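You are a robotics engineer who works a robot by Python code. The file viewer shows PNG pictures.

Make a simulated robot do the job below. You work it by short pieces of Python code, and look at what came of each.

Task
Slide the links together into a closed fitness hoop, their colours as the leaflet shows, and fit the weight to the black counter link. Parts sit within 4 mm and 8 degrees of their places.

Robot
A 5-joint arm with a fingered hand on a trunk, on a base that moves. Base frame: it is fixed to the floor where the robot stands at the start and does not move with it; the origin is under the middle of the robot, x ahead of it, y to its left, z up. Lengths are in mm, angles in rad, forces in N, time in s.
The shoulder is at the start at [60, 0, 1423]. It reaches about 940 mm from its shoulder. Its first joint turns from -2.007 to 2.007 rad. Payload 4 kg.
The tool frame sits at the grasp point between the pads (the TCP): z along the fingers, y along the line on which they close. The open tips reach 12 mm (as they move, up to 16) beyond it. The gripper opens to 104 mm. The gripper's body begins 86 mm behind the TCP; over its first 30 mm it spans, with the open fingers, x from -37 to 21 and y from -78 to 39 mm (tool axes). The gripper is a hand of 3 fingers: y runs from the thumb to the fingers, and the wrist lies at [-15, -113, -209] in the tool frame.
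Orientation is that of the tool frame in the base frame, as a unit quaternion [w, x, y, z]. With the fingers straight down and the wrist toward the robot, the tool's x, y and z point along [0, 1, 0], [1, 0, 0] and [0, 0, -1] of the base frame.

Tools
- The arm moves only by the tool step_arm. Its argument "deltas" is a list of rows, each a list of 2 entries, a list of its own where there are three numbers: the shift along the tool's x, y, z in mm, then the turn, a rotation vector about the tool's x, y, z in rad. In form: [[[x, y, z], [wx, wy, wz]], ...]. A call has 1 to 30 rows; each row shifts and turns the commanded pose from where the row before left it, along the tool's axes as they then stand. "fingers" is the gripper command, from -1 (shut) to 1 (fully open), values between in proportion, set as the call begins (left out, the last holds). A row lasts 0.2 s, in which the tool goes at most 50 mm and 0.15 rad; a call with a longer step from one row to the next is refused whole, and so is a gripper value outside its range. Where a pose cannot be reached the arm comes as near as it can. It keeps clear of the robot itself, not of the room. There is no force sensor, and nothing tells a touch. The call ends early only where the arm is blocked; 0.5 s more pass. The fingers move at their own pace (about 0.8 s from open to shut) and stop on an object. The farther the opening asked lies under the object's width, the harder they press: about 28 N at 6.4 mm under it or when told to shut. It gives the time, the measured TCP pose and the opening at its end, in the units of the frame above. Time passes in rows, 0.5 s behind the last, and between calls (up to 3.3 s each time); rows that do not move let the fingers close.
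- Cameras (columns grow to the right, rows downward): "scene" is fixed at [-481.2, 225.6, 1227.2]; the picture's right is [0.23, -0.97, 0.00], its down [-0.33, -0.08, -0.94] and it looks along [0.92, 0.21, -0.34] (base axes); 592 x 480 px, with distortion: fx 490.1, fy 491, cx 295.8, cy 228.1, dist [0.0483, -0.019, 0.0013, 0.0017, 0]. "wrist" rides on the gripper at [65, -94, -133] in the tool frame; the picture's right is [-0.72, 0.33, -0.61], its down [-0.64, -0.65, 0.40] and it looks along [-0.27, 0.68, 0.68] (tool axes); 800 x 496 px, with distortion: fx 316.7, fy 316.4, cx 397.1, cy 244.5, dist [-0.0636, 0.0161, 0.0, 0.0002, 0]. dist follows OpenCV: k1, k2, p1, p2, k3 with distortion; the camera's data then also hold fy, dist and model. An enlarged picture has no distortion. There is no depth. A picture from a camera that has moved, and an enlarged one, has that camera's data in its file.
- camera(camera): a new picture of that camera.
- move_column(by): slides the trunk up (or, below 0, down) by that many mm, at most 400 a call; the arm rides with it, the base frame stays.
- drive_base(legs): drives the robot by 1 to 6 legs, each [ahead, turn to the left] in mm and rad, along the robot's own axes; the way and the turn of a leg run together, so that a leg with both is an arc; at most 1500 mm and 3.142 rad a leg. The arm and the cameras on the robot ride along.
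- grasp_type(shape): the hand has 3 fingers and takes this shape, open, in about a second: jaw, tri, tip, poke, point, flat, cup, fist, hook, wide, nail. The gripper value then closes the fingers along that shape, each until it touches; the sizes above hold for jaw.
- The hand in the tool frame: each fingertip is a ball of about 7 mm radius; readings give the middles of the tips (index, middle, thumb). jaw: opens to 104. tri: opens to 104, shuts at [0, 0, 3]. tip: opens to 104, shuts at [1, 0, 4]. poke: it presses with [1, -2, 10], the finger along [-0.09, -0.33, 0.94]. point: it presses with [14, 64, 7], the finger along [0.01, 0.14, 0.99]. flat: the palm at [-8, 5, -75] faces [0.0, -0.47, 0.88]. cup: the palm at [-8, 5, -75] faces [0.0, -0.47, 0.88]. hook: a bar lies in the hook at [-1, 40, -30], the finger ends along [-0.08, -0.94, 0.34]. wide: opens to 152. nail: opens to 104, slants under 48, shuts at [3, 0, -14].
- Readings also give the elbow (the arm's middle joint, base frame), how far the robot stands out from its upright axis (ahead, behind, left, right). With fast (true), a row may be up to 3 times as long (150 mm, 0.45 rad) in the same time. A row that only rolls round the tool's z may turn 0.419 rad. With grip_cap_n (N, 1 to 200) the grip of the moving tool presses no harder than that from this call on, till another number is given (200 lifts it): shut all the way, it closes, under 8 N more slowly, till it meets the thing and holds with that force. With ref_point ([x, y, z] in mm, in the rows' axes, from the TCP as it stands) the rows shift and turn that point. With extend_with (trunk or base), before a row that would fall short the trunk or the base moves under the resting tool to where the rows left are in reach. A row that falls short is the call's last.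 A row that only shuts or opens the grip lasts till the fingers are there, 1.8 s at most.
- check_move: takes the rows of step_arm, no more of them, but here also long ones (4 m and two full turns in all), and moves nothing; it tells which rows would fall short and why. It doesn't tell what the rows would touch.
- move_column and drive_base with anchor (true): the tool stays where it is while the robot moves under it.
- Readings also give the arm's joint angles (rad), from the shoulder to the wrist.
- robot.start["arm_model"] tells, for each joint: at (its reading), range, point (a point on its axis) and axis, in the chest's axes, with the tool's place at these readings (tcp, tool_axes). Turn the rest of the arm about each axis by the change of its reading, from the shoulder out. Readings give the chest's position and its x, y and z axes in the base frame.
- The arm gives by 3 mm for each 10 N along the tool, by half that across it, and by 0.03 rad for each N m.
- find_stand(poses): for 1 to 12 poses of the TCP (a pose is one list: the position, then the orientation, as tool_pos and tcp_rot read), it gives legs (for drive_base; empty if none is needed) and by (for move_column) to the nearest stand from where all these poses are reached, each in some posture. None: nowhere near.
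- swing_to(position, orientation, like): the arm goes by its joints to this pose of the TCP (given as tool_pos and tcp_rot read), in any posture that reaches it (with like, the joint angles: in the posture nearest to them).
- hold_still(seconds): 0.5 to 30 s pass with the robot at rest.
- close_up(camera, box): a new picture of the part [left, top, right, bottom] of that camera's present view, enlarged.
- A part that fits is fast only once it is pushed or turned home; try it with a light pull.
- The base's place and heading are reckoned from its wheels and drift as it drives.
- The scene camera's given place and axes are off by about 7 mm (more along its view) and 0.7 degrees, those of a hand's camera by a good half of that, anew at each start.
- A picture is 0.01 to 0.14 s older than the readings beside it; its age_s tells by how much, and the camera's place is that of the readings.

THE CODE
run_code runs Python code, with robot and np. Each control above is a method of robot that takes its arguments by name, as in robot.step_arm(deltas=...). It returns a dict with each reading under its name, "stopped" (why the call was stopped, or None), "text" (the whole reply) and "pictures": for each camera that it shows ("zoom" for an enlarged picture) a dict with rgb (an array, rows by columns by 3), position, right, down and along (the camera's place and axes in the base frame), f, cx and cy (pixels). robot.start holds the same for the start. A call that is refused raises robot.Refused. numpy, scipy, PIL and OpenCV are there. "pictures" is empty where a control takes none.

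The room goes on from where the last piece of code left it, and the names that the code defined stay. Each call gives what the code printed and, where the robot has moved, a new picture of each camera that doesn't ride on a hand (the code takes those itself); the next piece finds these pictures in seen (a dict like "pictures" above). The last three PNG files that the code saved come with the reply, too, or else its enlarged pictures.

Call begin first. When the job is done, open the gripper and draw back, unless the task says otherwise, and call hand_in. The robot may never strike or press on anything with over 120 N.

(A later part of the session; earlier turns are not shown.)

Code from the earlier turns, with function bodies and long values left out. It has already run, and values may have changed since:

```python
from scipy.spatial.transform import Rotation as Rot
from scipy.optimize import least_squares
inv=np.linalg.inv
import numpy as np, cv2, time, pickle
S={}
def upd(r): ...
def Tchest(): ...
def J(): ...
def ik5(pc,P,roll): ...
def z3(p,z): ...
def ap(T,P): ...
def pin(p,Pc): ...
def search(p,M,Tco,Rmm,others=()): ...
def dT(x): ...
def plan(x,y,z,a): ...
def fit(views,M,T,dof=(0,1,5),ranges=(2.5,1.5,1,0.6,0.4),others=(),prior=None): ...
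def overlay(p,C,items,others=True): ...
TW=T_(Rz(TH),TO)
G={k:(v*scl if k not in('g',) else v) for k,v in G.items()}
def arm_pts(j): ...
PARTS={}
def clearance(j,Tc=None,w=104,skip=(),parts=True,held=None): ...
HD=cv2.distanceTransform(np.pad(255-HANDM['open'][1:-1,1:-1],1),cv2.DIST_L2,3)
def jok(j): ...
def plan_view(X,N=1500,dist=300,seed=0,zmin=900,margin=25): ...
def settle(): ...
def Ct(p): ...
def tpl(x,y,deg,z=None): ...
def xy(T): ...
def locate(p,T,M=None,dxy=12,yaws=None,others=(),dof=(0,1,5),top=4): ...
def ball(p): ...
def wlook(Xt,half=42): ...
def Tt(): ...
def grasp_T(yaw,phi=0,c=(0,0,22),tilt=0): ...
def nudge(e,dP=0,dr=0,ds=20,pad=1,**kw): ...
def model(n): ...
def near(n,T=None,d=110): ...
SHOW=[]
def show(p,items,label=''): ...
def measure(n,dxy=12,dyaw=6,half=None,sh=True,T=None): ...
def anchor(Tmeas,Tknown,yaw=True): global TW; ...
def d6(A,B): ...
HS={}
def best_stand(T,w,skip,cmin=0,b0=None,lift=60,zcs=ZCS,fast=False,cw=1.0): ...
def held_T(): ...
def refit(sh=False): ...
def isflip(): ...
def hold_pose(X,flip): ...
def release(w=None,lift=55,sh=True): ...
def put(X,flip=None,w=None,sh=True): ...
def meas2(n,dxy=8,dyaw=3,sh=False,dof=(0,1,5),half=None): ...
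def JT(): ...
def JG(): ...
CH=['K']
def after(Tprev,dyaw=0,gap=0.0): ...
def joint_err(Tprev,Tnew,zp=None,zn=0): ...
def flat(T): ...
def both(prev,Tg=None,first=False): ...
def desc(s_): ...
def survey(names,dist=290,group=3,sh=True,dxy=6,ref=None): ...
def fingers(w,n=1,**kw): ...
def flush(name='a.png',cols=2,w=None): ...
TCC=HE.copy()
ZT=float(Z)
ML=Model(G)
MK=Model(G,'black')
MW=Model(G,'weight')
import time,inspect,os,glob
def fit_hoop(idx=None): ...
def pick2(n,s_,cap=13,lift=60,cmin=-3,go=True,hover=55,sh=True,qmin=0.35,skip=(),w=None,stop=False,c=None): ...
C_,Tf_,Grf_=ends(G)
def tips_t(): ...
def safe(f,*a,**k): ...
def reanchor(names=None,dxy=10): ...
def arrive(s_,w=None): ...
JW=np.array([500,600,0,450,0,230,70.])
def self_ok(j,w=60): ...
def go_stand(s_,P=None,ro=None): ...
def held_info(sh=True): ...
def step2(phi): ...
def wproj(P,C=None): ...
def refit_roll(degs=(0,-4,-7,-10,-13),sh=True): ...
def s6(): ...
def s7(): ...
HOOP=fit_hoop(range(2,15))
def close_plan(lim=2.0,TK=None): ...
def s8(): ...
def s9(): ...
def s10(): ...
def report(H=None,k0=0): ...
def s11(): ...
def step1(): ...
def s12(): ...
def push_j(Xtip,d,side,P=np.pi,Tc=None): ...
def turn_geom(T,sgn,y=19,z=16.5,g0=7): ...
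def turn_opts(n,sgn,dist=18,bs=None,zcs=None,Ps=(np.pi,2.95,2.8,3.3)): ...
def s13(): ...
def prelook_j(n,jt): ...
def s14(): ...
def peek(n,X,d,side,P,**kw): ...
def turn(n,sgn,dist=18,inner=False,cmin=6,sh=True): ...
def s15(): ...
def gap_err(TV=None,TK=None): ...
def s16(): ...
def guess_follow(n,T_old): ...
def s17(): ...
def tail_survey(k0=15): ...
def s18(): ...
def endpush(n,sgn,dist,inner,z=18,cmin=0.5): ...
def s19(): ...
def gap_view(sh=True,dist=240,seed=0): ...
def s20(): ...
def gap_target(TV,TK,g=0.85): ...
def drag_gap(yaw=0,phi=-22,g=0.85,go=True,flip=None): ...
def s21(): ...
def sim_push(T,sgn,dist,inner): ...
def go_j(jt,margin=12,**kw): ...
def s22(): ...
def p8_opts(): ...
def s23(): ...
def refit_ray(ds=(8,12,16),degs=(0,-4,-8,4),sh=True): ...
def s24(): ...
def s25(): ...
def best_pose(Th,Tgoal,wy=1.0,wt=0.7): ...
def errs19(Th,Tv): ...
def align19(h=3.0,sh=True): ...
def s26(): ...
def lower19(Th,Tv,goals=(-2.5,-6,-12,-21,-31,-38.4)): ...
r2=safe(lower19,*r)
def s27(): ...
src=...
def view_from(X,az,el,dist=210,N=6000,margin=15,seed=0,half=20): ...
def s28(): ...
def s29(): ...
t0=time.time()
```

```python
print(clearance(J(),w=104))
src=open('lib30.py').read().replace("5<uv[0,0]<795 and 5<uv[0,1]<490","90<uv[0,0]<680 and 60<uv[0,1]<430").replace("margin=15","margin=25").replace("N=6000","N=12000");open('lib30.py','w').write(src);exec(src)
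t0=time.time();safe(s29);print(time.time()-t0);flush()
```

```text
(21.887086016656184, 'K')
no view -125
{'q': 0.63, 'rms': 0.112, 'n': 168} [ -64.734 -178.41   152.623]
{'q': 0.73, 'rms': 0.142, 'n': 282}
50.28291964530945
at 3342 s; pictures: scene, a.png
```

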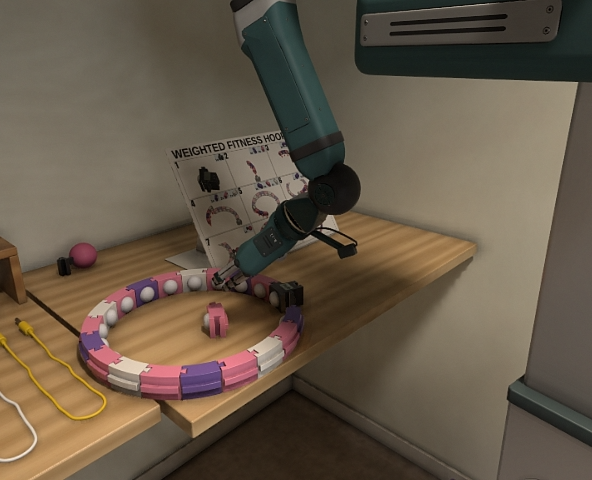

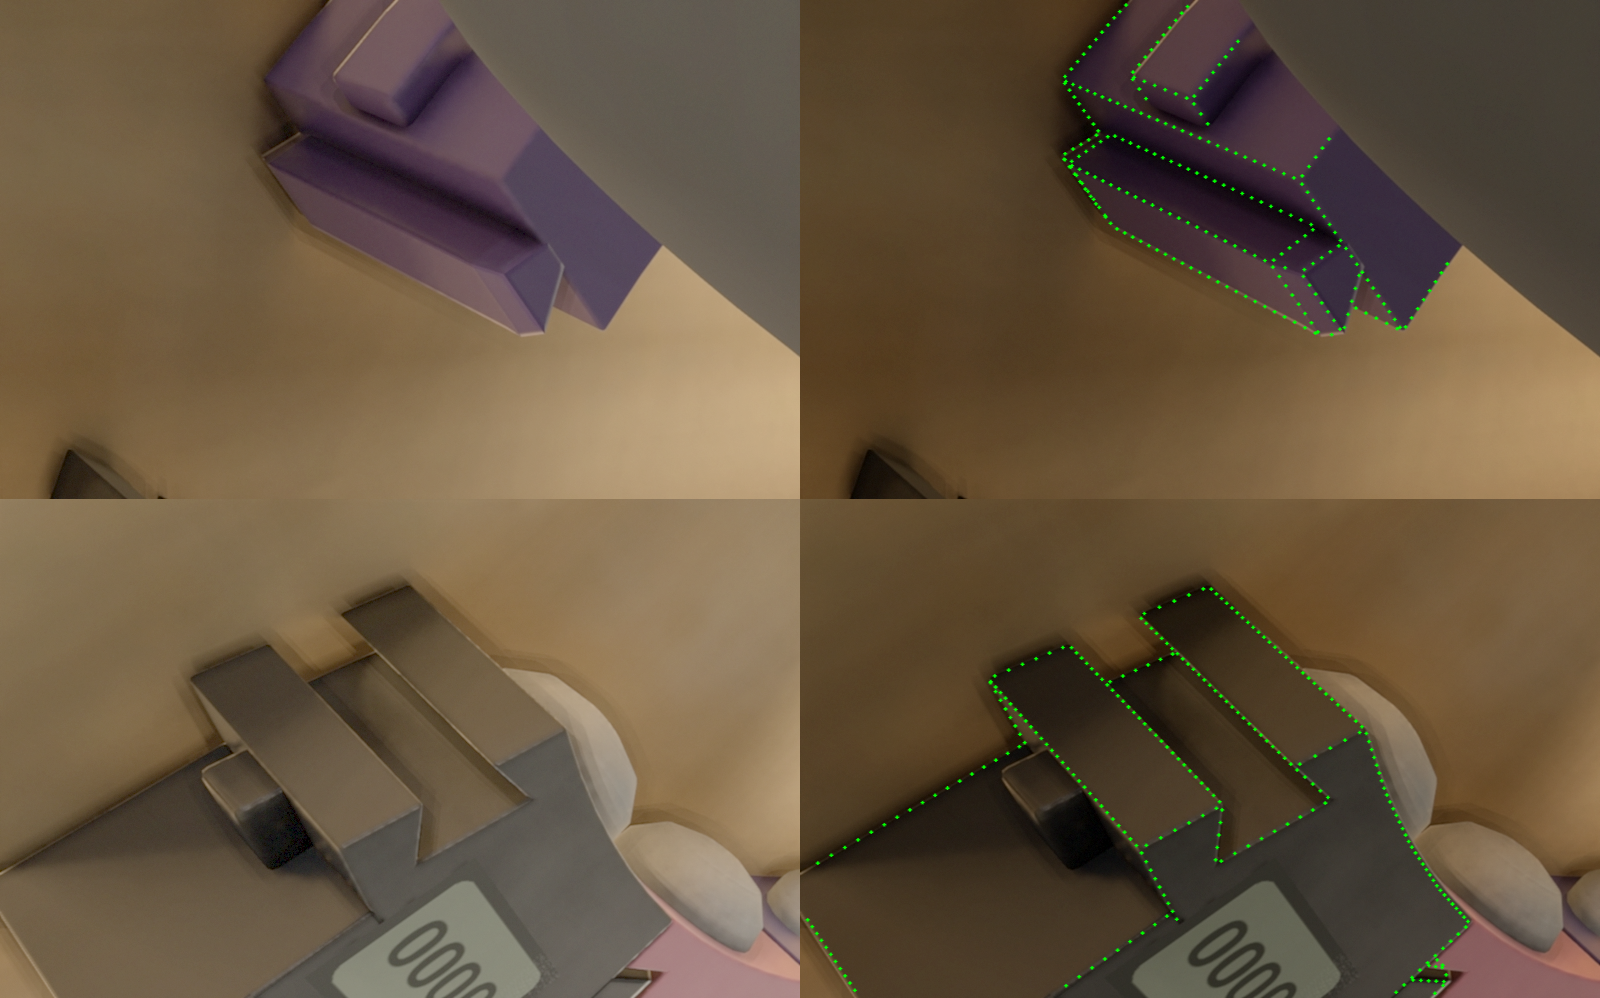

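```python
def s30():
    T=PARTS['V4'];X=ap(T,np.array([[-3,30,8.]]))[0]
    for az,el,dist in ((-105,30,150),(-140,42,150)):
        j=view_from(X,az,el,dist=dist,margin=20,half=12)
        if j is None: print('no view',az);continue
        go_j(j,margin=14);settle();T2,q,p=meas2('V4',dxy=6);T2,q=fit([(p,Ct(p))],ML,T2,dof=(0,1,2,5),ranges=(1,.6,.4));X2=ap(T2,np.array([[-3,31,5.]]))[0];print(q,Ct(p)[:3,3]-X2)
        p=wlook(X2,10);im=cv2.resize((255*(p['rgb']/255.)**0.55).astype(np.uint8),(800,499));SHOW.append(im.copy())
        Ci=inv(Ct(p))@T2;g=G['g'];full=[Tf_(-G['tn'],-g),Tf_(G['tn'],-g),Tf_(G['tw'],G['td']),Tf_(-G['tw'],G['td'])];sm=[Tf_(-G['tn']+G['cn'],-g),Tf_(G['tn']-G['cn'],-g),Tf_(G['tw']-G['cw'],G['td']-G['cd']),Tf_(-G['tw']+G['cw'],G['td']-G['cd'])]
        for pl,z,col in ((full,0,(255,0,0)),(full,G['ch'],(255,255,0)),(sm,0,(0,255,0))):
            for u in pin(p,ap(Ci,np.array([z3(a,z) for a in pl]))): cv2.circle(im,(int(u[0]*800/p['rgb'].shape[1]),int(u[1]*499/p['rgb'].shape[0])),3,col,-1)
        SHOW.append(im)
t0=time.time();safe(s30);print(time.time()-t0);flush()
```

```text
no view -105
{'q': 0.79, 'rms': 0.123, 'n': 279} [-94.543 -69.148 100.956]
22.43897795677185
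at 3348 s; pictures: scene, a.png
```

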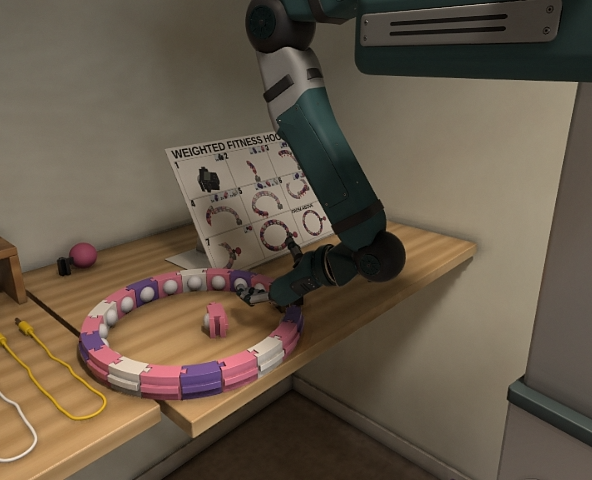

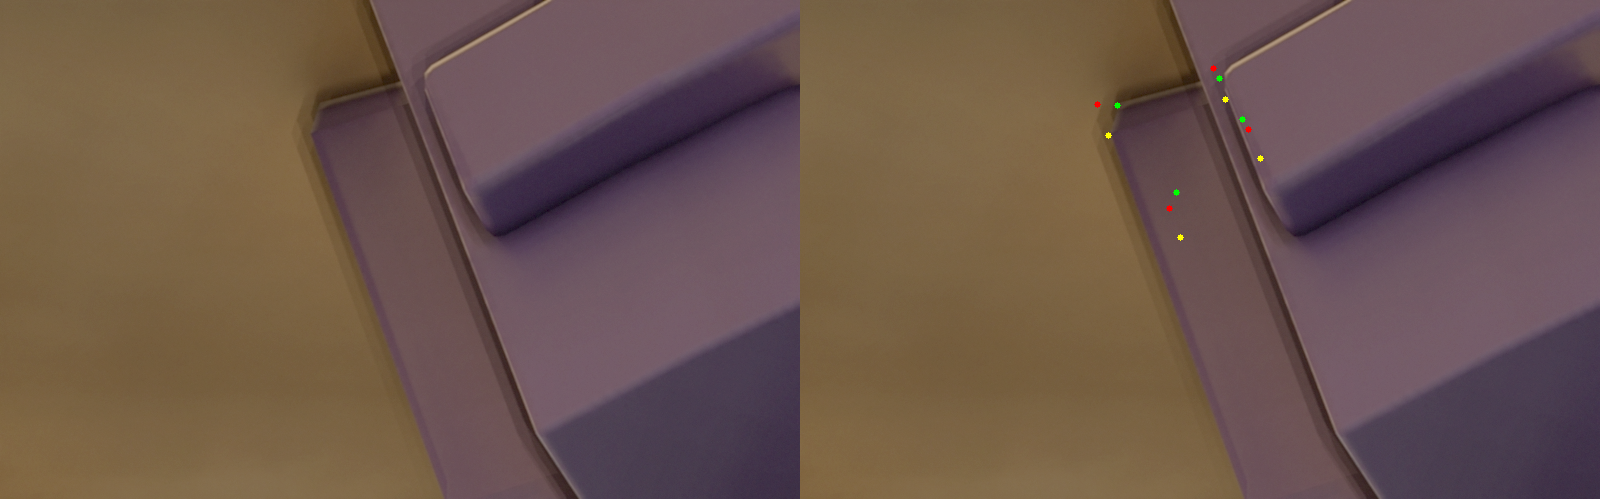

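```python
def sync(TV,TK):
    global VK
    anchor(TK,PARTS['K'],yaw=False);VK=inv(flat(TK))@flat(TV);PARTS['V4']=flat(PARTS['K']@VK)
def s31():
    TV,TK=gap_view(sh=False);sync(TV,TK)
    PARTS['P9']=flat(PARTS['V4']@inv(after(np.eye(4),0,1.2)))
    drag_gap(g=1.25);TV,TK=gap_view();sync(TV,TK)
t0=time.time();safe(s31);print(time.time()-t0);flush()
```

```text
gap [0.06 0.14 1.91] [-0.18  0.16  0.57] z 1.0 [0.79, 0.71] V4 in K [-32.87 -95.81 -38.49]
pick V4 stand [-291. -298.    0.] zc 1400 flip 1 s 430 clear (41.606843726959845, 'K')
base [-293.746 -297.933    1.873] asked [-291.487 -298.451    0.   ] margin 94
 seen off by [ 0.3 -1.5  0.7] 0.69
 phi -24.0 clear (40.5400855670833, 'K')
 closed 34.8 moved [-1.4  0.4 -0.2  0.3  0.2  0.4] 0.76
 lifted 34.8 slip [-0.2  0.   0.1 -0.1 -0.2 -0.1] 0.79
  V4 in K [-33.36 -94.47   0.59 -37.96] move [-3.18  1.4   0.  ] 0.8 0.8 222 z -0.1 -0.7
  V4 in K [-33.08 -97.54   1.05 -37.94] move [-0.16  0.82 -0.  ] 0.79 0.77 218 z 0.8 -0.2
  V4 in K [-32.76 -99.11   0.92 -37.93] move [ 1.44  0.69 -0.  ] 0.78 0.79 220 z 0.5 -0.4
  V4 in K [-33.7  -97.8    0.86 -37.74] move [-0.2  0.  -0. ] 0.79 0.79 225 z 0.3 -0.6
 released V4 [  57.6 -240.5 -144.5] shift [-0.7  1.2 -0.7] 0.75
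 gap [-0.18  1.62  1.21] [0.08 1.63 0.92] z -1.0 [0.73, 0.79] V4 in K [-34.04 -98.65 -38.13]
126.9604926109314
at 3395 s; pictures: scene, a.png
```

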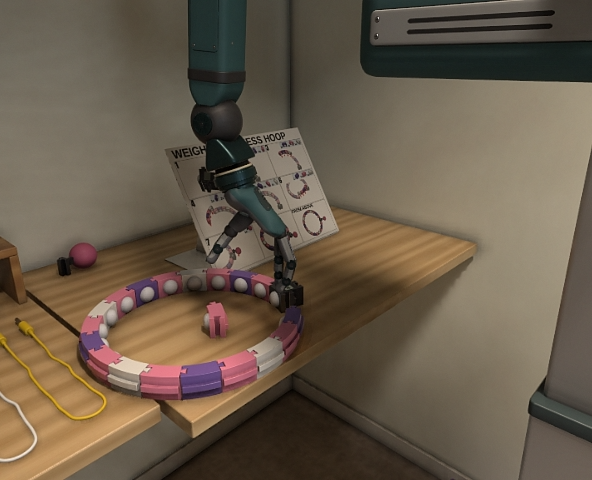

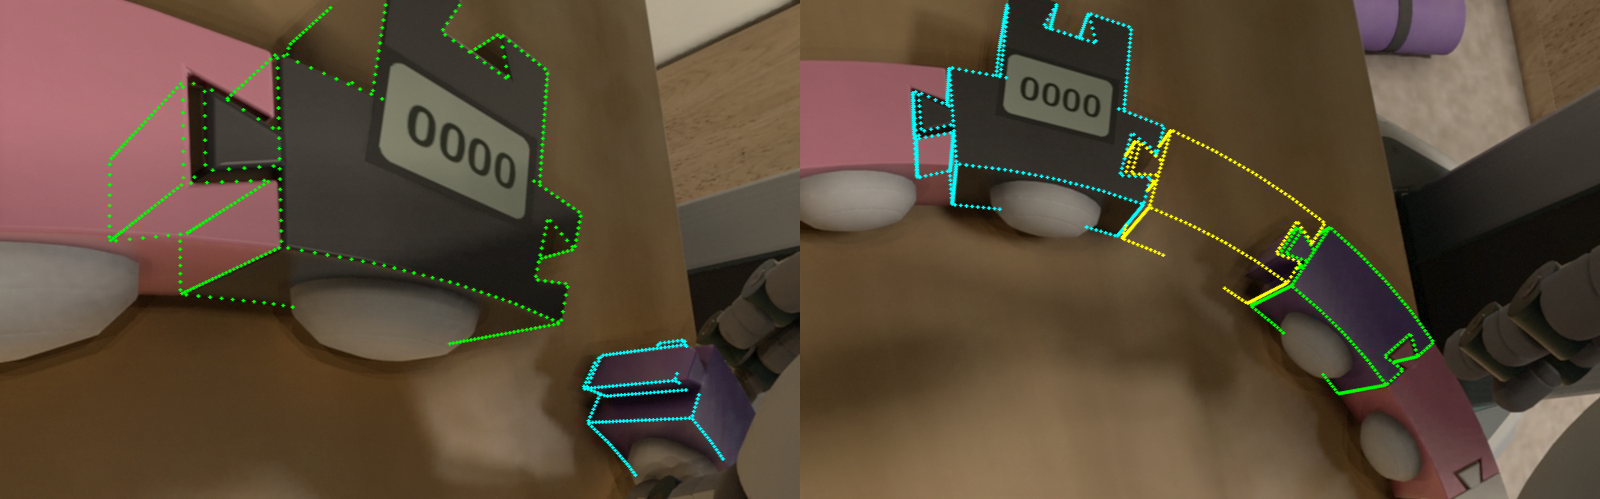

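```python
def top_meas(n,seeds=(0,3),dist=250):
    out=[]
    for sd in seeds:
        v=plan_view(PARTS[n][:2,3],margin=25,N=1800,dist=dist+10*sd,seed=sd);go_j(v[0]);settle()
        T,q,p=meas2(n,dxy=8,dyaw=3);T,q=fit([(p,Ct(p))],model(n),T,dof=(0,1,2,5),ranges=(1,.6,.4),others=near(n,T));print('  top',xy(T).round(2),q['q'],q['n']);out.append(T)
    return out
def s32():
    TV,TK=gap_view(sh=False,dist=280,seed=7)
    c=(-3.3,0,23);Tg=grasp_T(180,-24,c,17)
    a=best_stand(PARTS['P8']@Tg,52,('P8',),cmin=8,zcs=(1400,));a.update(yaw=180,tilt=17,phi=-24,w=52);print(desc(a))
    arrive(a);fingers(104);Ts=top_meas('P8');PARTS['P8']=flat(Ts[0]);yt=np.mean([xy(T)[3] for T in Ts]);TW0=TW.copy()
    pick2('P8',a,go=False,hover=55,lift=60,c=c,sh=False,zlow=10.5,stop=True)
    dyaw=xy(inv(TW)@TW0)[3]
    for k in range(3):
        p=wlook(PARTS['P8'][:3,3]+[0,0,20],40+3*k);T,q=locate(p,PARTS['P8'],ML,dxy=4,yaws=np.radians([0]),top=1);p['hand']='T39'
        T,q=fit([(p,Ct(p))],ML,T,dof=range(6),ranges=(1.5,1,.6,.4));print('  pre',xy(T).round(2),Rot.from_matrix(T[:3,:3]).as_euler('ZYX',degrees=True).round(2),q['q'],'bias %.2f'%(xy(T)[3]-yt-dyaw))
    return a,c
t0=time.time();r=safe(s32);print(time.time()-t0);flush()
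```

```text
gap [-0.14  1.61  0.99] [0.12 1.61 1.24] z 0.4 [0.76, 0.8] V4 in K [-34.43 -98.47 -38.23]
[-292. -264.    0.] zc1400 f0 s325 cl71(V4) c1
base [-292.862 -263.859    0.767] asked [-292.248 -263.642    0.   ] margin 128
 anchored on W4 [ 3.9 -2.2 -1.2] 0.81
  top [ 160.87 -158.06  781.08 -120.03] 0.88 295
  top [ 160.96 -157.36  780.86 -120.03] 0.86 379
 seen off by [0.5 1.  0. ] 0.77
 phi -23.5 clear (70.50911924156445, 'P9')
  pre [ 160.79 -159.18  780.81 -119.72] [-119.72    0.37   -0.03] 0.8 bias 0.33
  pre [ 160.72 -159.18  780.88 -119.72] [-119.72    0.37    0.  ] 0.75 bias 0.34
  pre [ 160.74 -159.23  780.86 -119.78] [-119.78    0.33    0.08] 0.76 bias 0.28
76.68659281730652
at 3427 s; pictures: scene, a.png
```

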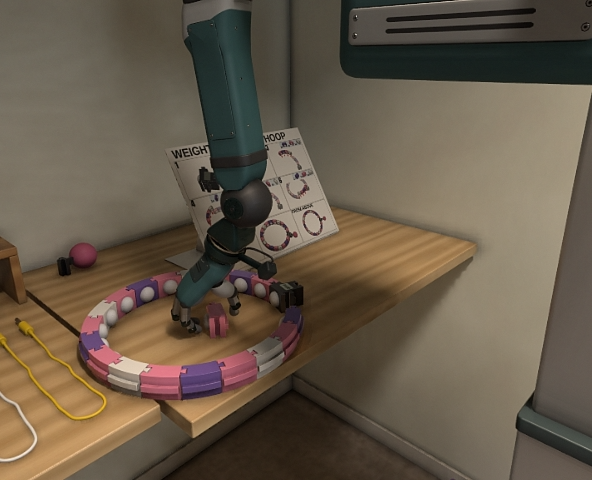

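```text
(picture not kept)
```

```python
def s33():
    n='P8';T2,q,p=measure(n,dxy=4,dyaw=0,sh=False)
    for ws in (47,42): upd(robot.step_arm(deltas=[[[0,0,0],[0,0,0]]],fingers=ws/52-1,grip_cap_n=15))
    print((tips_t()[:,2]-ZT).round(1));fingers(0,grip_cap_n=15)
    T3,q,p=measure(n,dxy=6,dyaw=6,sh=False,T=T2);T3,q=fit([(p,Ct(p))],ML,T3,dof=range(6));print(S['grip_width'],d6(T2,T3).round(1),q)
    HS.update(n=n,Tcl=inv(Ct(p))@T3,w=52,last=PARTS.pop(n))
    nudge([0,0,8],ds=5);print(refit());nudge([0,0,52],ds=15);held_info(False);print(ap(inv(Tt()@held_T()),tips_t()).round())
    Tp=gap_err()[0]@dT(np.r_[0,0,0,np.radians(-1.2),0,0]);s_=best_stand(Tp@inv(held_T()),46,('V4','K'),cmin=0,zcs=(1400,));print(desc(s_));flip=s_['flip']
    go_stand(s_,s_['P'],s_['ro'])
    go_j(hold_pose([Tp[0,3],Tp[1,3],ZT+65],flip)[0],held=held_T(),margin=8);settle();refit();reanchor(['V4'])
    Th=Tt()@held_T()
    for pitch in (0,-1.5,-3): print(pitch,best_pose(Th,plan(0,0,45,0)@gap_err()[0]@dT(np.r_[0,0,0,np.radians(pitch),0,0]))[3].round(2))
t0=time.time();r=safe(s33);print(time.time()-t0);flush()
```

```text
[12.5 18.6 32. ]
32.8 [ 3.7  0.6  1.2 -0.2 -0.6  1.2] {'q': 0.86, 'rms': 0.096, 'n': 224}
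(array([-0.283,  0.437, -0.357,  0.232, -1.403, -0.074]), {'q': 0.86, 'rms': 0.102, 'n': 247})
 held at [ 162.  -163.8  840.9] [-118.6   -2.1    0.1]
  30.5 [ 0.1 -0.1 -0.2 -0.7 -0.4  0.8] {'q': 0.87, 'rms': 0.096, 'n': 248}
[[-27.  -8.  15.]
 [-27.   9.  21.]
 [ 18.  -4.  30.]]
[-310. -345.    0.] zc1400 f0 s265 cl34(P9) c2
base [-310.868 -346.712    1.14 ] asked [-310.421 -345.48     0.   ] margin 45
 anchored on V4 [-0.3  1.9  1.4] 0.74
0 [ 0.22 -0.19 -0.08]
-1.5 [ 0.97 -0.84 -0.34]
-3 [ 1.74 -1.48 -0.6 ]
47.82120132446289
at 3444 s; pictures: scene, a.png
```

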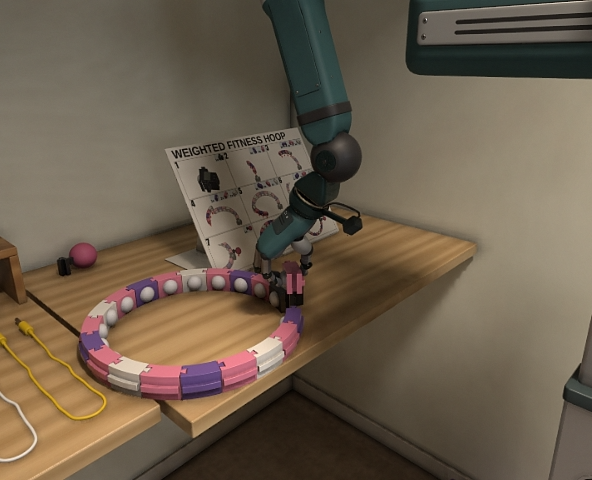

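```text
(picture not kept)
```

```python
src='''
YB=-0.3
def look19(Tv,first=False):
    Th,Tv,qh,qp,slip,p=both('V4',Tv,first=first)
    if min(qh['q'],qp['q'])<0.4 or qp['n']<40: show(p,[(ML,Th),(ML,Tv)],'?');raise RuntimeError('poor fit %s %s'%(qh,qp))
    return Th@plan(0,-12,0,np.radians(YB))@plan(0,12,0,0),Tv,p
def goal19(Tv,zk,pitch,off):
    """pose of the last link with its tenon end zk above the black link's top; off: lateral and along shift of that end"""
    T,a,b=gap_err(Tv,Tv@inv(VK));T=T@JG()@plan(0,0,0,-off[0]/52)@inv(JG())@plan(0,off[1],0,0)
    return plan(0,0,G['H']+zk,0)@T@JT()@dT(np.r_[0,0,0,np.radians(pitch),0,0])@inv(JT())
def ends19(Th,Tv):
    e1=joint_err(Tv,Th);e2=joint_err(Th,Tv@inv(VK),0,G['H']);Tk=Tv@inv(VK)
    zk=ap(Th@JT(),np.array([[0,4,0.]]))[0][2]-Tk[2,3]-G['H'];return e1,e2,zk
def align19(pitch=-1.3,off=(0,0.15),zk=1.8,Tv=None):
    nrot=0
    for it in range(25):
        Th,Tv,p=look19(Tv,first=Tv is None);Tg=goal19(Tv,zk,pitch,off)
        D=inv(Tg)@Th;a=np.degrees(Rot.from_matrix(D[:3,:3]).as_rotvec());e,dP,dr,res=best_pose(Th,Tg,wy=1.5)
        e1,e2,z=ends19(Th,Tv);print('  ',D[:3,3].round(2),a.round(2),'best',res.round(2),'|',e1[:3].round(2),e2[:2].round(2),round(z,1))
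        rot=np.abs(a-res).max()>0.5 and nrot<4
        if not rot and abs(D[0,3])<0.3 and abs(D[1,3])<0.35 and abs(D[2,3])<1.0: break
        up=[0,0,-0.6*D[2,3]*0+(2.5 if np.abs(D[:2,3]).max()>2 else 0)]
        if rot: nrot+=1;nudge(e+[0,0,0.7]+up,dP,dr,ds=8)
        else: nudge((Tg[:3,3]-Th[:3,3])*(0.7 if np.abs(D[:3,3]).max()<1.5 else 1)+up,ds=8)
    return Th,Tv
def probe19(Th,Tv,off=(0,0.15),zend=-4.0):
    Tcl0=HS['Tcl'].copy()
    for it in range(12):
        D=(goal19(Tv,0,0,off)[:3,3]-Th[:3,3])*[1,1,0];e1,e2,z=ends19(Th,Tv)
        nudge(np.clip(D*0.5,-0.4,0.4)+[0,0,-1.1],ds=1.0)
        Th,Tv,p=look19(Tv);e1,e2,z=ends19(Th,Tv);tot=d6(Tcl0,HS['Tcl'])
        print('  V4 end',e1.round(2),'K end',e2[:2].round(2),round(z,1),'slip',tot.round(1),'V4',(xy(Tv)-xy(PARTS['V4'])).round(1))
        if abs(tot[3])>1.6 or abs(tot[4])>2: show(p,[(ML,Th),(ML,Tv)],'caught');return False,Th,Tv
        if max(e1[2],z)<zend: break
    show(p,[(ML,Th),(ML,Tv)],'in');return True,Th,Tv
'''
open('lib29.py','a').write(src);exec(src)
def s34():
    refit();Th=Tt()@held_T();e,dP,dr,res=best_pose(Th,goal19(PARTS['V4'],8,-2.5,(0,0.15)),wy=1.5);nudge(e,dP,dr,ds=10)
    Th,Tv=align19(pitch=-2.5);return probe19(Th,Tv)
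t0=time.time();r=safe(s34);print(time.time()-t0);flush()
```

```text
[-0.36 -1.14  6.28] [ 1.59 -1.07 -0.2 ] best [ 1.49 -1.28 -0.23] | [-0.53  0.86  9.54] [0.3  2.44] 8.7
   [-0.04  0.26 -1.16] [ 1.41 -1.21 -0.19] best [ 1.39 -1.19 -0.22] | [-0.35  1.99  2.11] [-0.06  1.29] 1.1
   [ 0.11 -0.24  0.4 ] [ 1.48 -1.19 -0.25] best [ 1.46 -1.25 -0.23] | [-0.16  1.59  3.66] [-0.2   1.77] 2.7
  V4 end [-0.35  1.83  3.23  1.08 -0.73 -1.74] K end [-0.02  1.46] 2.3 slip [-0.  0. -0.  0. -0. -0.] V4 [-1.2  0.5  0.7 -0.2]
  V4 end [-0.6   0.84  2.82  0.93 -0.71 -1.62] K end [0.42 2.31] 1.9 slip [ 0.1 -0.   0.1  0.   0.  -0.1] V4 [-0.5  0.2  0.9 -0.1]
  V4 end [ 0.23  0.76  2.28  1.13 -0.81 -1.39] K end [-0.13  2.63] 1.3 slip [ 0.1  0.1 -0.2  0.   0.3  0. ] V4 [-0.7  0.1  1.  -0.2]
  V4 end [ 0.84  1.48  1.72  1.09 -0.68 -1.36] K end [-0.96  2.13] 0.9 slip [ 0.1  0.1 -0.1  0.1  0.3  0. ] V4 [-0.4  0.6  0.2 -0.2]
  V4 end [-0.08  1.37  0.67  0.93 -0.83 -1.39] K end [-0.19  1.94] -0.3 slip [ 0.   0.1 -0.2 -0.   0.3  0.1] V4 [-0.2  0.1  0.1 -0.1]
  V4 end [-0.42  2.74 -1.55  0.4  -0.76 -1.29] K end [-0.75  0.55] -2.4 slip [ 0.2 -0.1  0.1  0.   0.4 -0.1] V4 [-0.8 -0.1  1.4  0.3]
  V4 end [ 0.19  1.07 -1.75  0.25 -0.77 -1.51] K end [-0.92  2.33] -2.7 slip [ 0.1  0.1 -0.2  0.   0.2 -0. ] V4 [ 0.  -0.2 -0.2  0.6]
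  V4 end [ 0.07  1.04 -3.68 -0.2  -0.85 -1.3 ] K end [-1.2   2.32] -4.6 slip [ 0.2  0.  -0.1 -0.1  0.4 -0.1] V4 [0.3 0.5 0.9 1. ]
  V4 end [ 0.2   0.72 -4.38 -1.5  -1.18 -1.41] K end [-2.42  2.73] -5.6 slip [ 0.2 -0.  -0.2 -0.4  0.3 -0.2] V4 [1.7 0.1 0.2 2.2]
61.21975636482239
at 3452 s; pictures: scene, a.png
```

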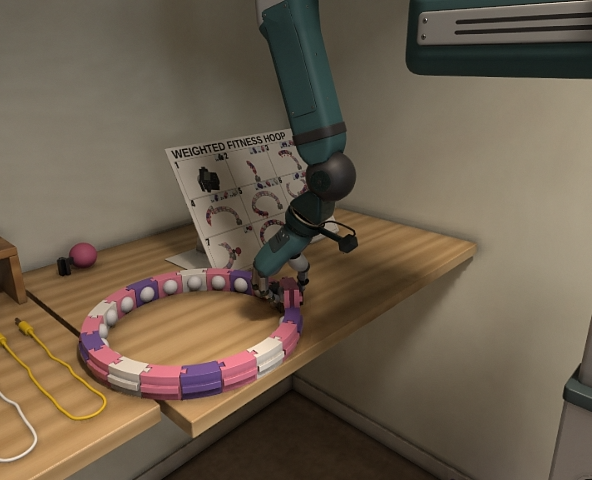

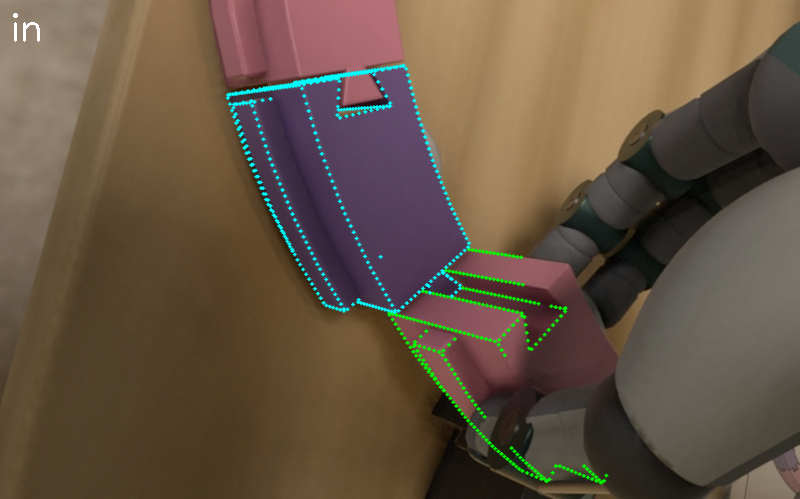

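```python
def s35():
    ok,Th,Tv=r
    Tg=flat(Th);Tg[2,3]=Th[2,3]-2.0;Tg[:2,3]+=np.array([-0.7,0]);e,dP,dr,res=best_pose(Th,Tg);print(e,dP,dr,res);nudge(e,dP,dr,ds=1.5)
    Th,Tv,p=look19(Tv);print(joint_err(Tv,Th).round(2))
    return lower19(Th,Tv,goals=(-12,-20,-30,-38.2))
r2=safe(s35);flush()
```

```text
[-1.495 -0.184 -1.881] -0.03186859026563458 -0.0007253153390684292 [-0.167  0.142  0.058]
[ 0.49 -0.   -7.18 -1.2   0.03  0.18]
  at -12 [  0.55  -0.12 -11.19   0.52   0.24   0.23] slip [-0.1  0.1 -0.1  0.2 -0.   0.2] 0.78 0.72 V4 moved [ 0.7 -0.6  0.2  0.7]
  at -20 [  0.27   0.35 -20.04  -0.54  -0.86   0.03] slip [-0.2 -0.  -0.5 -0.9 -0.1  0.1] 0.75 0.8 V4 moved [ 0.5  0.9 -1.   1.7]
  at -30 [ -0.11   0.47 -31.09  -0.18  -1.6   -0.25] slip [-0.4 -0.1 -1.1 -1.7 -0.2 -0.1] 0.67 0.72 V4 moved [1.2 0.8 0.1 1.1]
  at -38.2 [ -0.11   1.3  -37.43  -0.59   0.14   0.19] slip [-0.1  0.1 -0.1  0.1  0.  -0.8] 0.74 0.72 V4 moved [0.6 0.3 0.2 0.9]
at 3458 s; pictures: scene, a.png
```

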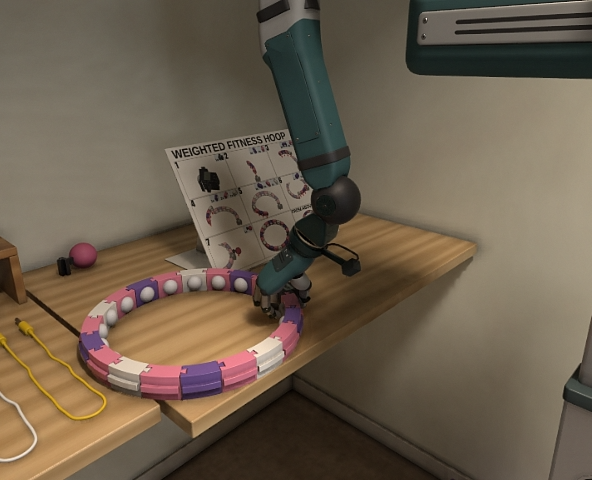

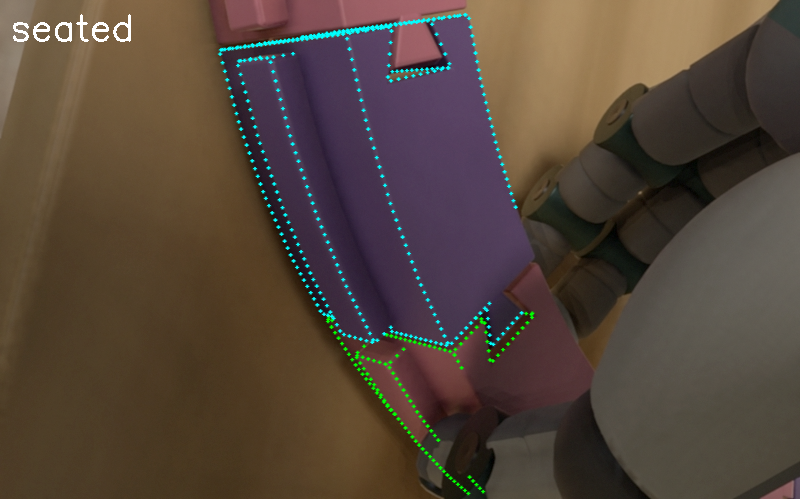

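```python
def s36():
    PARTS['V4']=flat(r2[2]);release(w=46,lift=55,sh=False);CH.append('P8');fingers(104)
    arrive(dict(b=np.array([-170,-200,0.]),zc=1400,P=np.pi,ro=J()[6],w=104))
    survey(['V4','P8','K'],group=3,ref=['V1','P1'],sh=True,dxy=8)
    o=survey(CH[1:18],group=3,ref=['V1','P1'],sh=False,dxy=9)
    H=fit_hoop();print(H);report(H)
t0=time.time();safe(s36);print(time.time()-t0);flush()
```

```text
released P8 [  96.  -279.  -125.8] shift [ 0.2 -0.7  0.1] 0.68
base [-167.56  -200.616   -0.666] asked [-170. -200.    0.] margin 191
 no anchor on P7 [ 0.5 -2.4  3.4] 0.81
 anchored on W4 [ 1.7 -3.  -1.6] 0.68
 no anchor
 no anchor on V1 [-1.   9.3  3.1] 0.74
 anchored on P1 [-0.2  7.6  0.9] 0.63
(np.float64(188.1), np.float64(-138.9), np.float64(-105.6))
 0 K    radial  -4.7 along  -1.0 yaw   0.7 | joint -0.43  0.03 bend  1.13
 1 P1   radial   1.3 along  -0.6 yaw   1.3 | joint  7.06  0.74 bend  0.65
 2 V1   radial  -0.4 along  -0.8 yaw   1.4 | joint -0.25  0.87 bend  0.11
 3 P2   radial  -1.0 along  -1.0 yaw  -1.3 | joint -0.04  0.52 bend -2.69
 4 W1   radial  -0.2 along  -1.0 yaw  -0.9 | joint  0.11  0.72 bend  0.32
 5 P5   radial  -0.3 along  -0.9 yaw   0.5 | joint -0.13  1.08 bend  1.47
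 6 V2   radial  -0.9 along  -0.6 yaw  -0.3 | joint -0.19  0.97 bend -0.85
 7 P3   radial  -1.0 along  -0.3 yaw   0.2 | joint -0.01  0.95 bend  0.52
 8 W3   radial  -0.7 along   0.2 yaw  -1.3 | joint -0.04  1.14 bend -1.47
 9 P4   radial   0.1 along   0.5 yaw  -0.3 | joint -0.09  1.19 bend  0.97
10 V3   radial  -0.3 along   0.4 yaw   2.2 | joint  0.10  0.95 bend  2.46
11 P6   radial  -1.4 along   0.7 yaw   0.6 | joint  0.10  0.95 bend -1.58
12 W2   radial  -1.0 along   1.2 yaw  -1.0 | joint -0.01  0.99 bend -1.57
13 P10  radial  -0.1 along   1.3 yaw  -0.2 | joint -0.04  0.94 bend  0.80
14 V5   radial  -0.4 along   1.2 yaw   2.2 | joint -0.01  0.86 bend  2.40
15 P7   radial  -1.9 along   1.4 yaw   1.7 | joint -0.07  0.72 bend -0.51
16 W4   radial  -3.2 along   2.0 yaw  -0.6 | joint -1.15  0.71 bend -2.35
17 P9   radial  -2.2 along   2.2 yaw  -0.5 | joint -0.13  0.35 bend  0.18
18 V4   radial  -3.4 along  -3.1 yaw  -0.2 | joint -1.38 -5.19 bend  0.29
19 P8   radial  -3.9 along  -1.4 yaw  -0.5 | joint -0.01  1.48 bend -0.28
98.6034996509552
at 3484 s; pictures: scene, a.png
```

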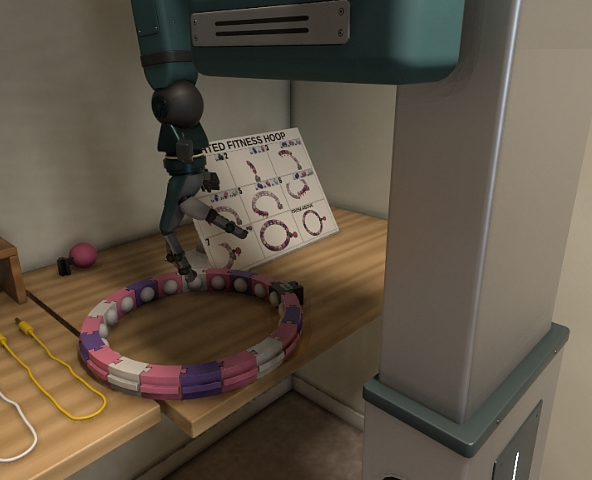

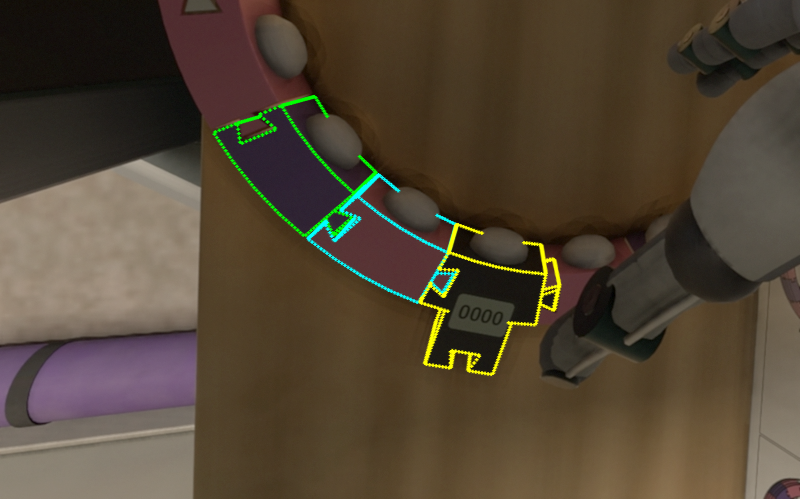

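```python
def s37():
    PARTS['K']=flat(PARTS['P1']@inv(after(np.eye(4),0.6,1)));PARTS['V4']=flat(after(PARTS['P9'],0,1));PARTS['P8']=flat(after(PARTS['V4'],0,1))
    survey(['P9','V4','P8','K','P1'],group=5,sh=False,dxy=6,dist=330)
    global HOOP
    HOOP=fit_hoop();print(HOOP);report()
safe(s37)
print(xy(PARTS['WT']),[k for k in G if k[0] in 'wnk'])
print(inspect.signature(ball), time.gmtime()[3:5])
flush()
```

```text
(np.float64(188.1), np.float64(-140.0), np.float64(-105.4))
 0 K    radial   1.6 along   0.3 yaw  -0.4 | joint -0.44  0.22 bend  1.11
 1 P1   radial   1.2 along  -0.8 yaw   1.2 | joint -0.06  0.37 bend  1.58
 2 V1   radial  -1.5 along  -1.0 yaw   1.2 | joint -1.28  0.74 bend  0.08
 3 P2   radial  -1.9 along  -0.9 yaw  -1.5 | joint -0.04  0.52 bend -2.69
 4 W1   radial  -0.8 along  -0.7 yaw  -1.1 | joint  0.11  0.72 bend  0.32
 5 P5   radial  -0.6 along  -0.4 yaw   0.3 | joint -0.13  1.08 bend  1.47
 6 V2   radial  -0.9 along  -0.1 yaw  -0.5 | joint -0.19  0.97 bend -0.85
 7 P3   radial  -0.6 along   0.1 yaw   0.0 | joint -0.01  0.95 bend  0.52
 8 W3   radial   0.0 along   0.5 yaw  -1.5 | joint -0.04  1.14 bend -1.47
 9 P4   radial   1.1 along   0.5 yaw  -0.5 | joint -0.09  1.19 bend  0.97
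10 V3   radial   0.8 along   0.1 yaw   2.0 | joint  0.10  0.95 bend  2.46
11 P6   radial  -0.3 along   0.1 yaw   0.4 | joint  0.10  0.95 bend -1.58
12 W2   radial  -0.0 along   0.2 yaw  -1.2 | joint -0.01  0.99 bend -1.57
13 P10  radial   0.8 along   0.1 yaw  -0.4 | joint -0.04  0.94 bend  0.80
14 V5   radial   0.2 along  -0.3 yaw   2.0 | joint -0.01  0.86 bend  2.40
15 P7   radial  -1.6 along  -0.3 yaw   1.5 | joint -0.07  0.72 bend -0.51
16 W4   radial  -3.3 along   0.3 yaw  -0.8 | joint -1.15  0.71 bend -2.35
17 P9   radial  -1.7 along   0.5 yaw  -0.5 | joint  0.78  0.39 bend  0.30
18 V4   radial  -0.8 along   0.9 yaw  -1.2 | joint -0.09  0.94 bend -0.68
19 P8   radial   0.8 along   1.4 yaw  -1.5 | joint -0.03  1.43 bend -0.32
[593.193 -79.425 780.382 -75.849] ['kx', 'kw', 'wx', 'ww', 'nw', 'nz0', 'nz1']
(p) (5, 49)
at 3485 s; pictures: scene, a.png
```

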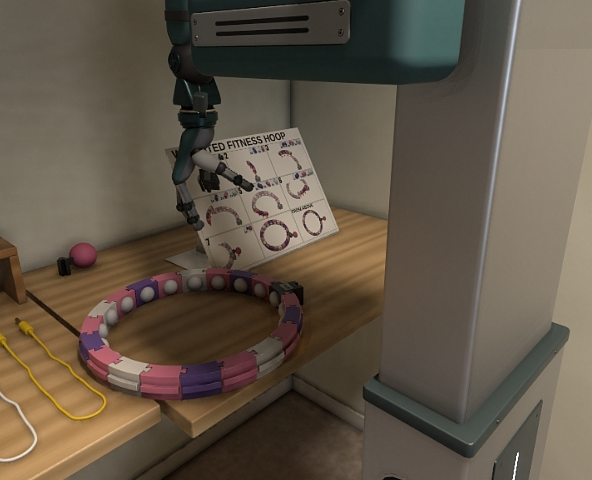

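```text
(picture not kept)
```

```python
WV=[]
def s38():
    arrive(dict(b=np.array([10,-130,0.]),zc=1400,P=np.pi,ro=J()[6],w=104))
    T=PARTS['WT'];X=ap(T,np.array([[25,0,22.]]))[0]
    for az,el in ((180,80),(194,45),(130,50),(240,55)):
        j=view_from(X,az,el,dist=230,half=45,N=9000)
        if j is None: print('no view',az);continue
        go_j(j,margin=20);settle();p=wlook(X,58);WV.append(p)
        T2,q=locate(p,T,MW,dxy=10,yaws=np.radians([-3,0,3]),top=3);print(az,xy(T2).round(1),q,(Ct(p)[:3,3]-X).round())
        show(p,[(MW,T2)])
t0=time.time();safe(s38);print(time.time()-t0);flush()
```

```text
base [   8.896 -129.326    0.1  ] asked [  10. -130.    0.] margin 46
 anchored on P10 [0.3 0.2 0. ] 0.8
180 [587.3 -77.5 780.4 -74.9] {'q': 0.72, 'rms': 0.111, 'n': 93} [-42.  -1. 234.]
194 [588.6 -76.6 780.4 -72.7] {'q': 0.5, 'rms': 0.106, 'n': 116} [-158.  -39.  162.]
130 [588.  -77.4 780.4 -77.4] {'q': 0.61, 'rms': 0.115, 'n': 166} [-73.  92. 212.]
240 [588.3 -76.7 780.4 -75.7] {'q': 0.6, 'rms': 0.126, 'n': 119} [ -56. -122.  219.]
70.64122581481934
at 3513 s; pictures: scene, a.png
```

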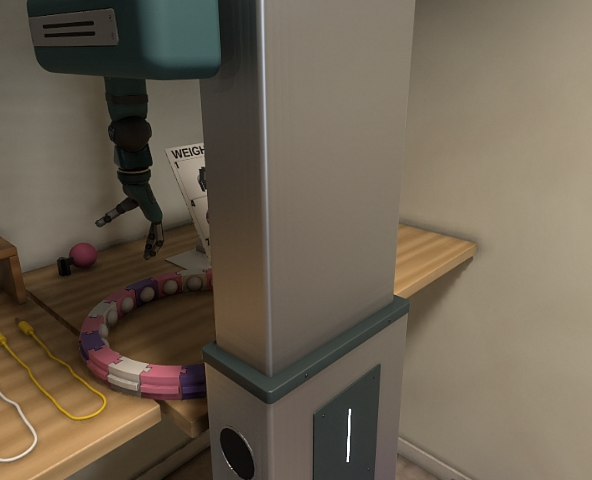

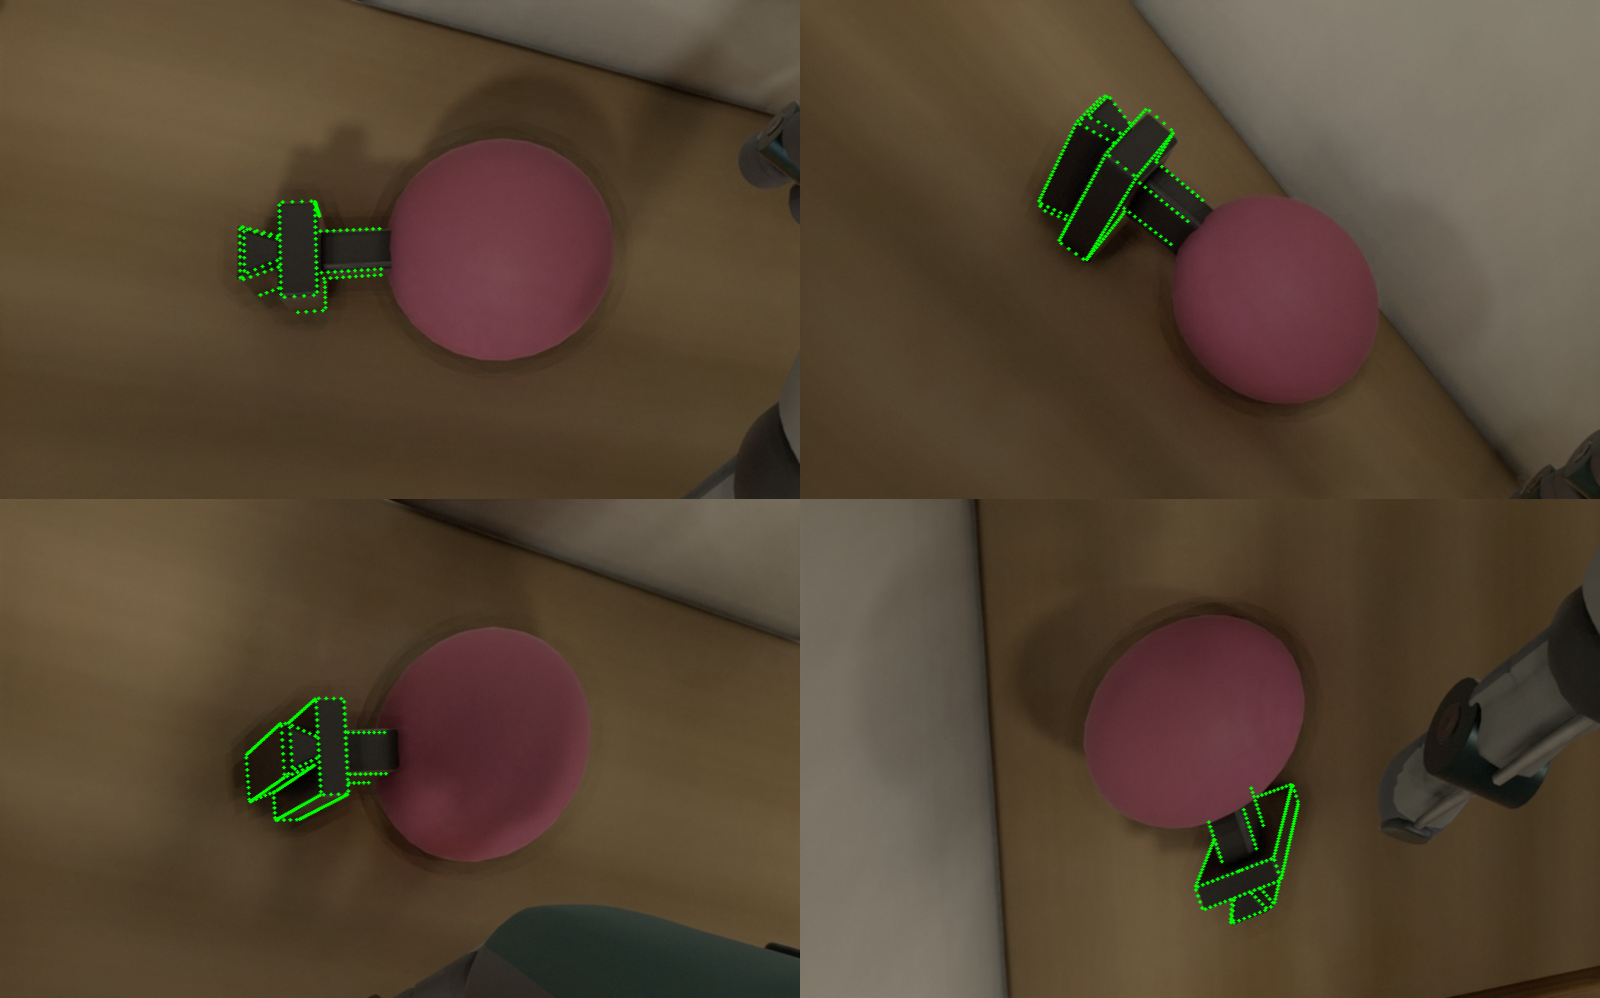

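```python
def ball_fit(p):
    im=cv2.GaussianBlur(p['rgb'].astype(np.float32),(0,0),1.0);r_,g_,b_=im[...,0],im[...,1],im[...,2]
    m=((b_/(g_+1)>0.98)&(r_/(g_+1)>1.5)).astype(np.uint8);m=cv2.morphologyEx(m,cv2.MORPH_OPEN,np.ones((5,5),np.uint8))
    cs,_=cv2.findContours(m,cv2.RETR_EXTERNAL,cv2.CHAIN_APPROX_NONE);c=max(cs,key=cv2.contourArea)[:,0].astype(float)
    d=np.c_[(c[:,0]-p['cx'])/p['f'],(c[:,1]-p['cy'])/p['f'],np.ones(len(c))];d/=np.linalg.norm(d,axis=1)[:,None]
    f=lambda x:(np.arccos(d@(np.r_[x[:2],1]/np.linalg.norm(np.r_[x[:2],1])))-x[2])*p['f']
    m0=d.mean(0);s=least_squares(f,[m0[0]/m0[2],m0[1]/m0[2],0.1],loss='cauchy',f_scale=1.0);v=np.r_[s.x[:2],1]
    return v/np.linalg.norm(v),s.x[2]+0.5/p['f'],np.median(np.abs(s.fun))
Ts=[locate(p,tpl(588,-77,-75.5),MW,dxy=3,yaws=np.radians([0]),top=1)[0] for p in WV];BF=[ball_fit(p) for p in WV]
keys=['wx','ww','nw','nz0','nz1'];Gw=dict(G);bx,bz,br=50.,26.,26.;yaw=-75.5;pos=[T[:3,3].copy() for T in Ts]
for Rmm in (2,1.5,1,0.7,0.5):
    MW.setG(Gw);ms=[search(p,MW,inv(Ct(p))@plan(*q,np.radians(yaw)),Rmm) for p,q in zip(WV,pos)]
    def r_(x):
        g=dict(Gw);g.update(zip(keys,x[:5]));MW.setG(g);out=[]
        for i,(p,m) in enumerate(zip(WV,ms)):
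            Tco=inv(Ct(p))@plan(*x[9+3*i:12+3*i],np.radians(x[8]));sc_=Tco[2,3]/p['f']
            out.append(np.sum((pin(p,ap(Tco,MW.P[m[0]]))-m[1])*m[2],1)*sc_*np.sqrt(m[3]))
            c=ap(Tco,np.array([[x[5],0,x[6]]]))[0];L=np.linalg.norm(c);out.append((c-L*BF[i][0])*4);out.append([(np.sin(BF[i][1])*L-x[7])*4,(x[11+3*i]-ZT)*0.3])
        return np.concatenate(out)
    s=least_squares(r_,np.r_[[Gw[k] for k in keys],bx,bz,br,yaw,np.ravel(pos)],loss='soft_l1',f_scale=0.15,diff_step=None,x_scale=1.0,jac='3-point')
    Gw.update(zip(keys,s.x[:5]));bx,bz,br,yaw=s.x[5:9];pos=list(s.x[9:].reshape(-1,3))
    print({k:round(Gw[k],2) for k in keys},s.x[5:9].round(2),np.array(pos).round(1).tolist(),np.median(np.abs(s.fun)).round(3))
MW.setG(Gw);print([round(b[2],2) for b in BF])
for p,q in zip(WV,pos):
    pp=dict(p);T=plan(*q,np.radians(yaw));u=pin(p,ap(inv(Ct(p))@T,np.array([[5,0,20.]])))[0]
    im=overlay(p,Ct(p),[(MW,T)]);im=(255*(im/255.)**0.7).astype(np.uint8);x0=int(np.clip(u[0]-160,0,im.shape[1]-320));y0=int(np.clip(u[1]-100,0,im.shape[0]-200));SHOW.append(cv2.resize(im[y0:y0+200,x0:x0+320],(800,499),interpolation=cv2.INTER_CUBIC))
flush()
```

```text
{'wx': np.float64(8.33), 'ww': np.float64(10.73), 'nw': np.float64(4.76), 'nz0': np.float64(19.5), 'nz1': np.float64(32.5)} [ 51.65  26.96  28.34 -76.19] [[587.3, -77.1, 779.5], [588.5, -76.8, 780.1], [587.9, -77.2, 780.3], [588.0, -76.4, 780.4]] 0.176
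{'wx': np.float64(8.57), 'ww': np.float64(10.7), 'nw': np.float64(4.69), 'nz0': np.float64(19.33), 'nz1': np.float64(32.49)} [ 51.73  27.    28.33 -76.27] [[587.2, -77.0, 779.7], [588.7, -76.8, 779.9], [588.0, -77.3, 780.0], [588.0, -76.3, 780.5]] 0.149
{'wx': np.float64(8.64), 'ww': np.float64(10.71), 'nw': np.float64(4.69), 'nz0': np.float64(19.25), 'nz1': np.float64(32.45)} [ 51.79  26.95  28.34 -76.24] [[587.1, -77.0, 779.8], [588.8, -76.7, 779.8], [588.0, -77.3, 779.9], [588.0, -76.1, 780.3]] 0.14
{'wx': np.float64(8.68), 'ww': np.float64(10.72), 'nw': np.float64(4.69), 'nz0': np.float64(19.22), 'nz1': np.float64(32.47)} [ 51.86  26.93  28.36 -76.23] [[587.1, -76.9, 779.7], [589.0, -76.6, 779.6], [588.1, -77.3, 779.7], [588.0, -76.0, 780.1]] 0.13
{'wx': np.float64(8.69), 'ww': np.float64(10.72), 'nw': np.float64(4.69), 'nz0': np.float64(19.21), 'nz1': np.float64(32.47)} [ 51.86  26.92  28.36 -76.22] [[587.1, -76.9, 779.8], [589.0, -76.6, 779.6], [588.0, -77.3, 779.8], [588.1, -76.0, 780.1]] 0.13
[np.float64(0.4), np.float64(0.35), np.float64(0.63), np.float64(0.34)]
at 3513 s; pictures: a.png
```

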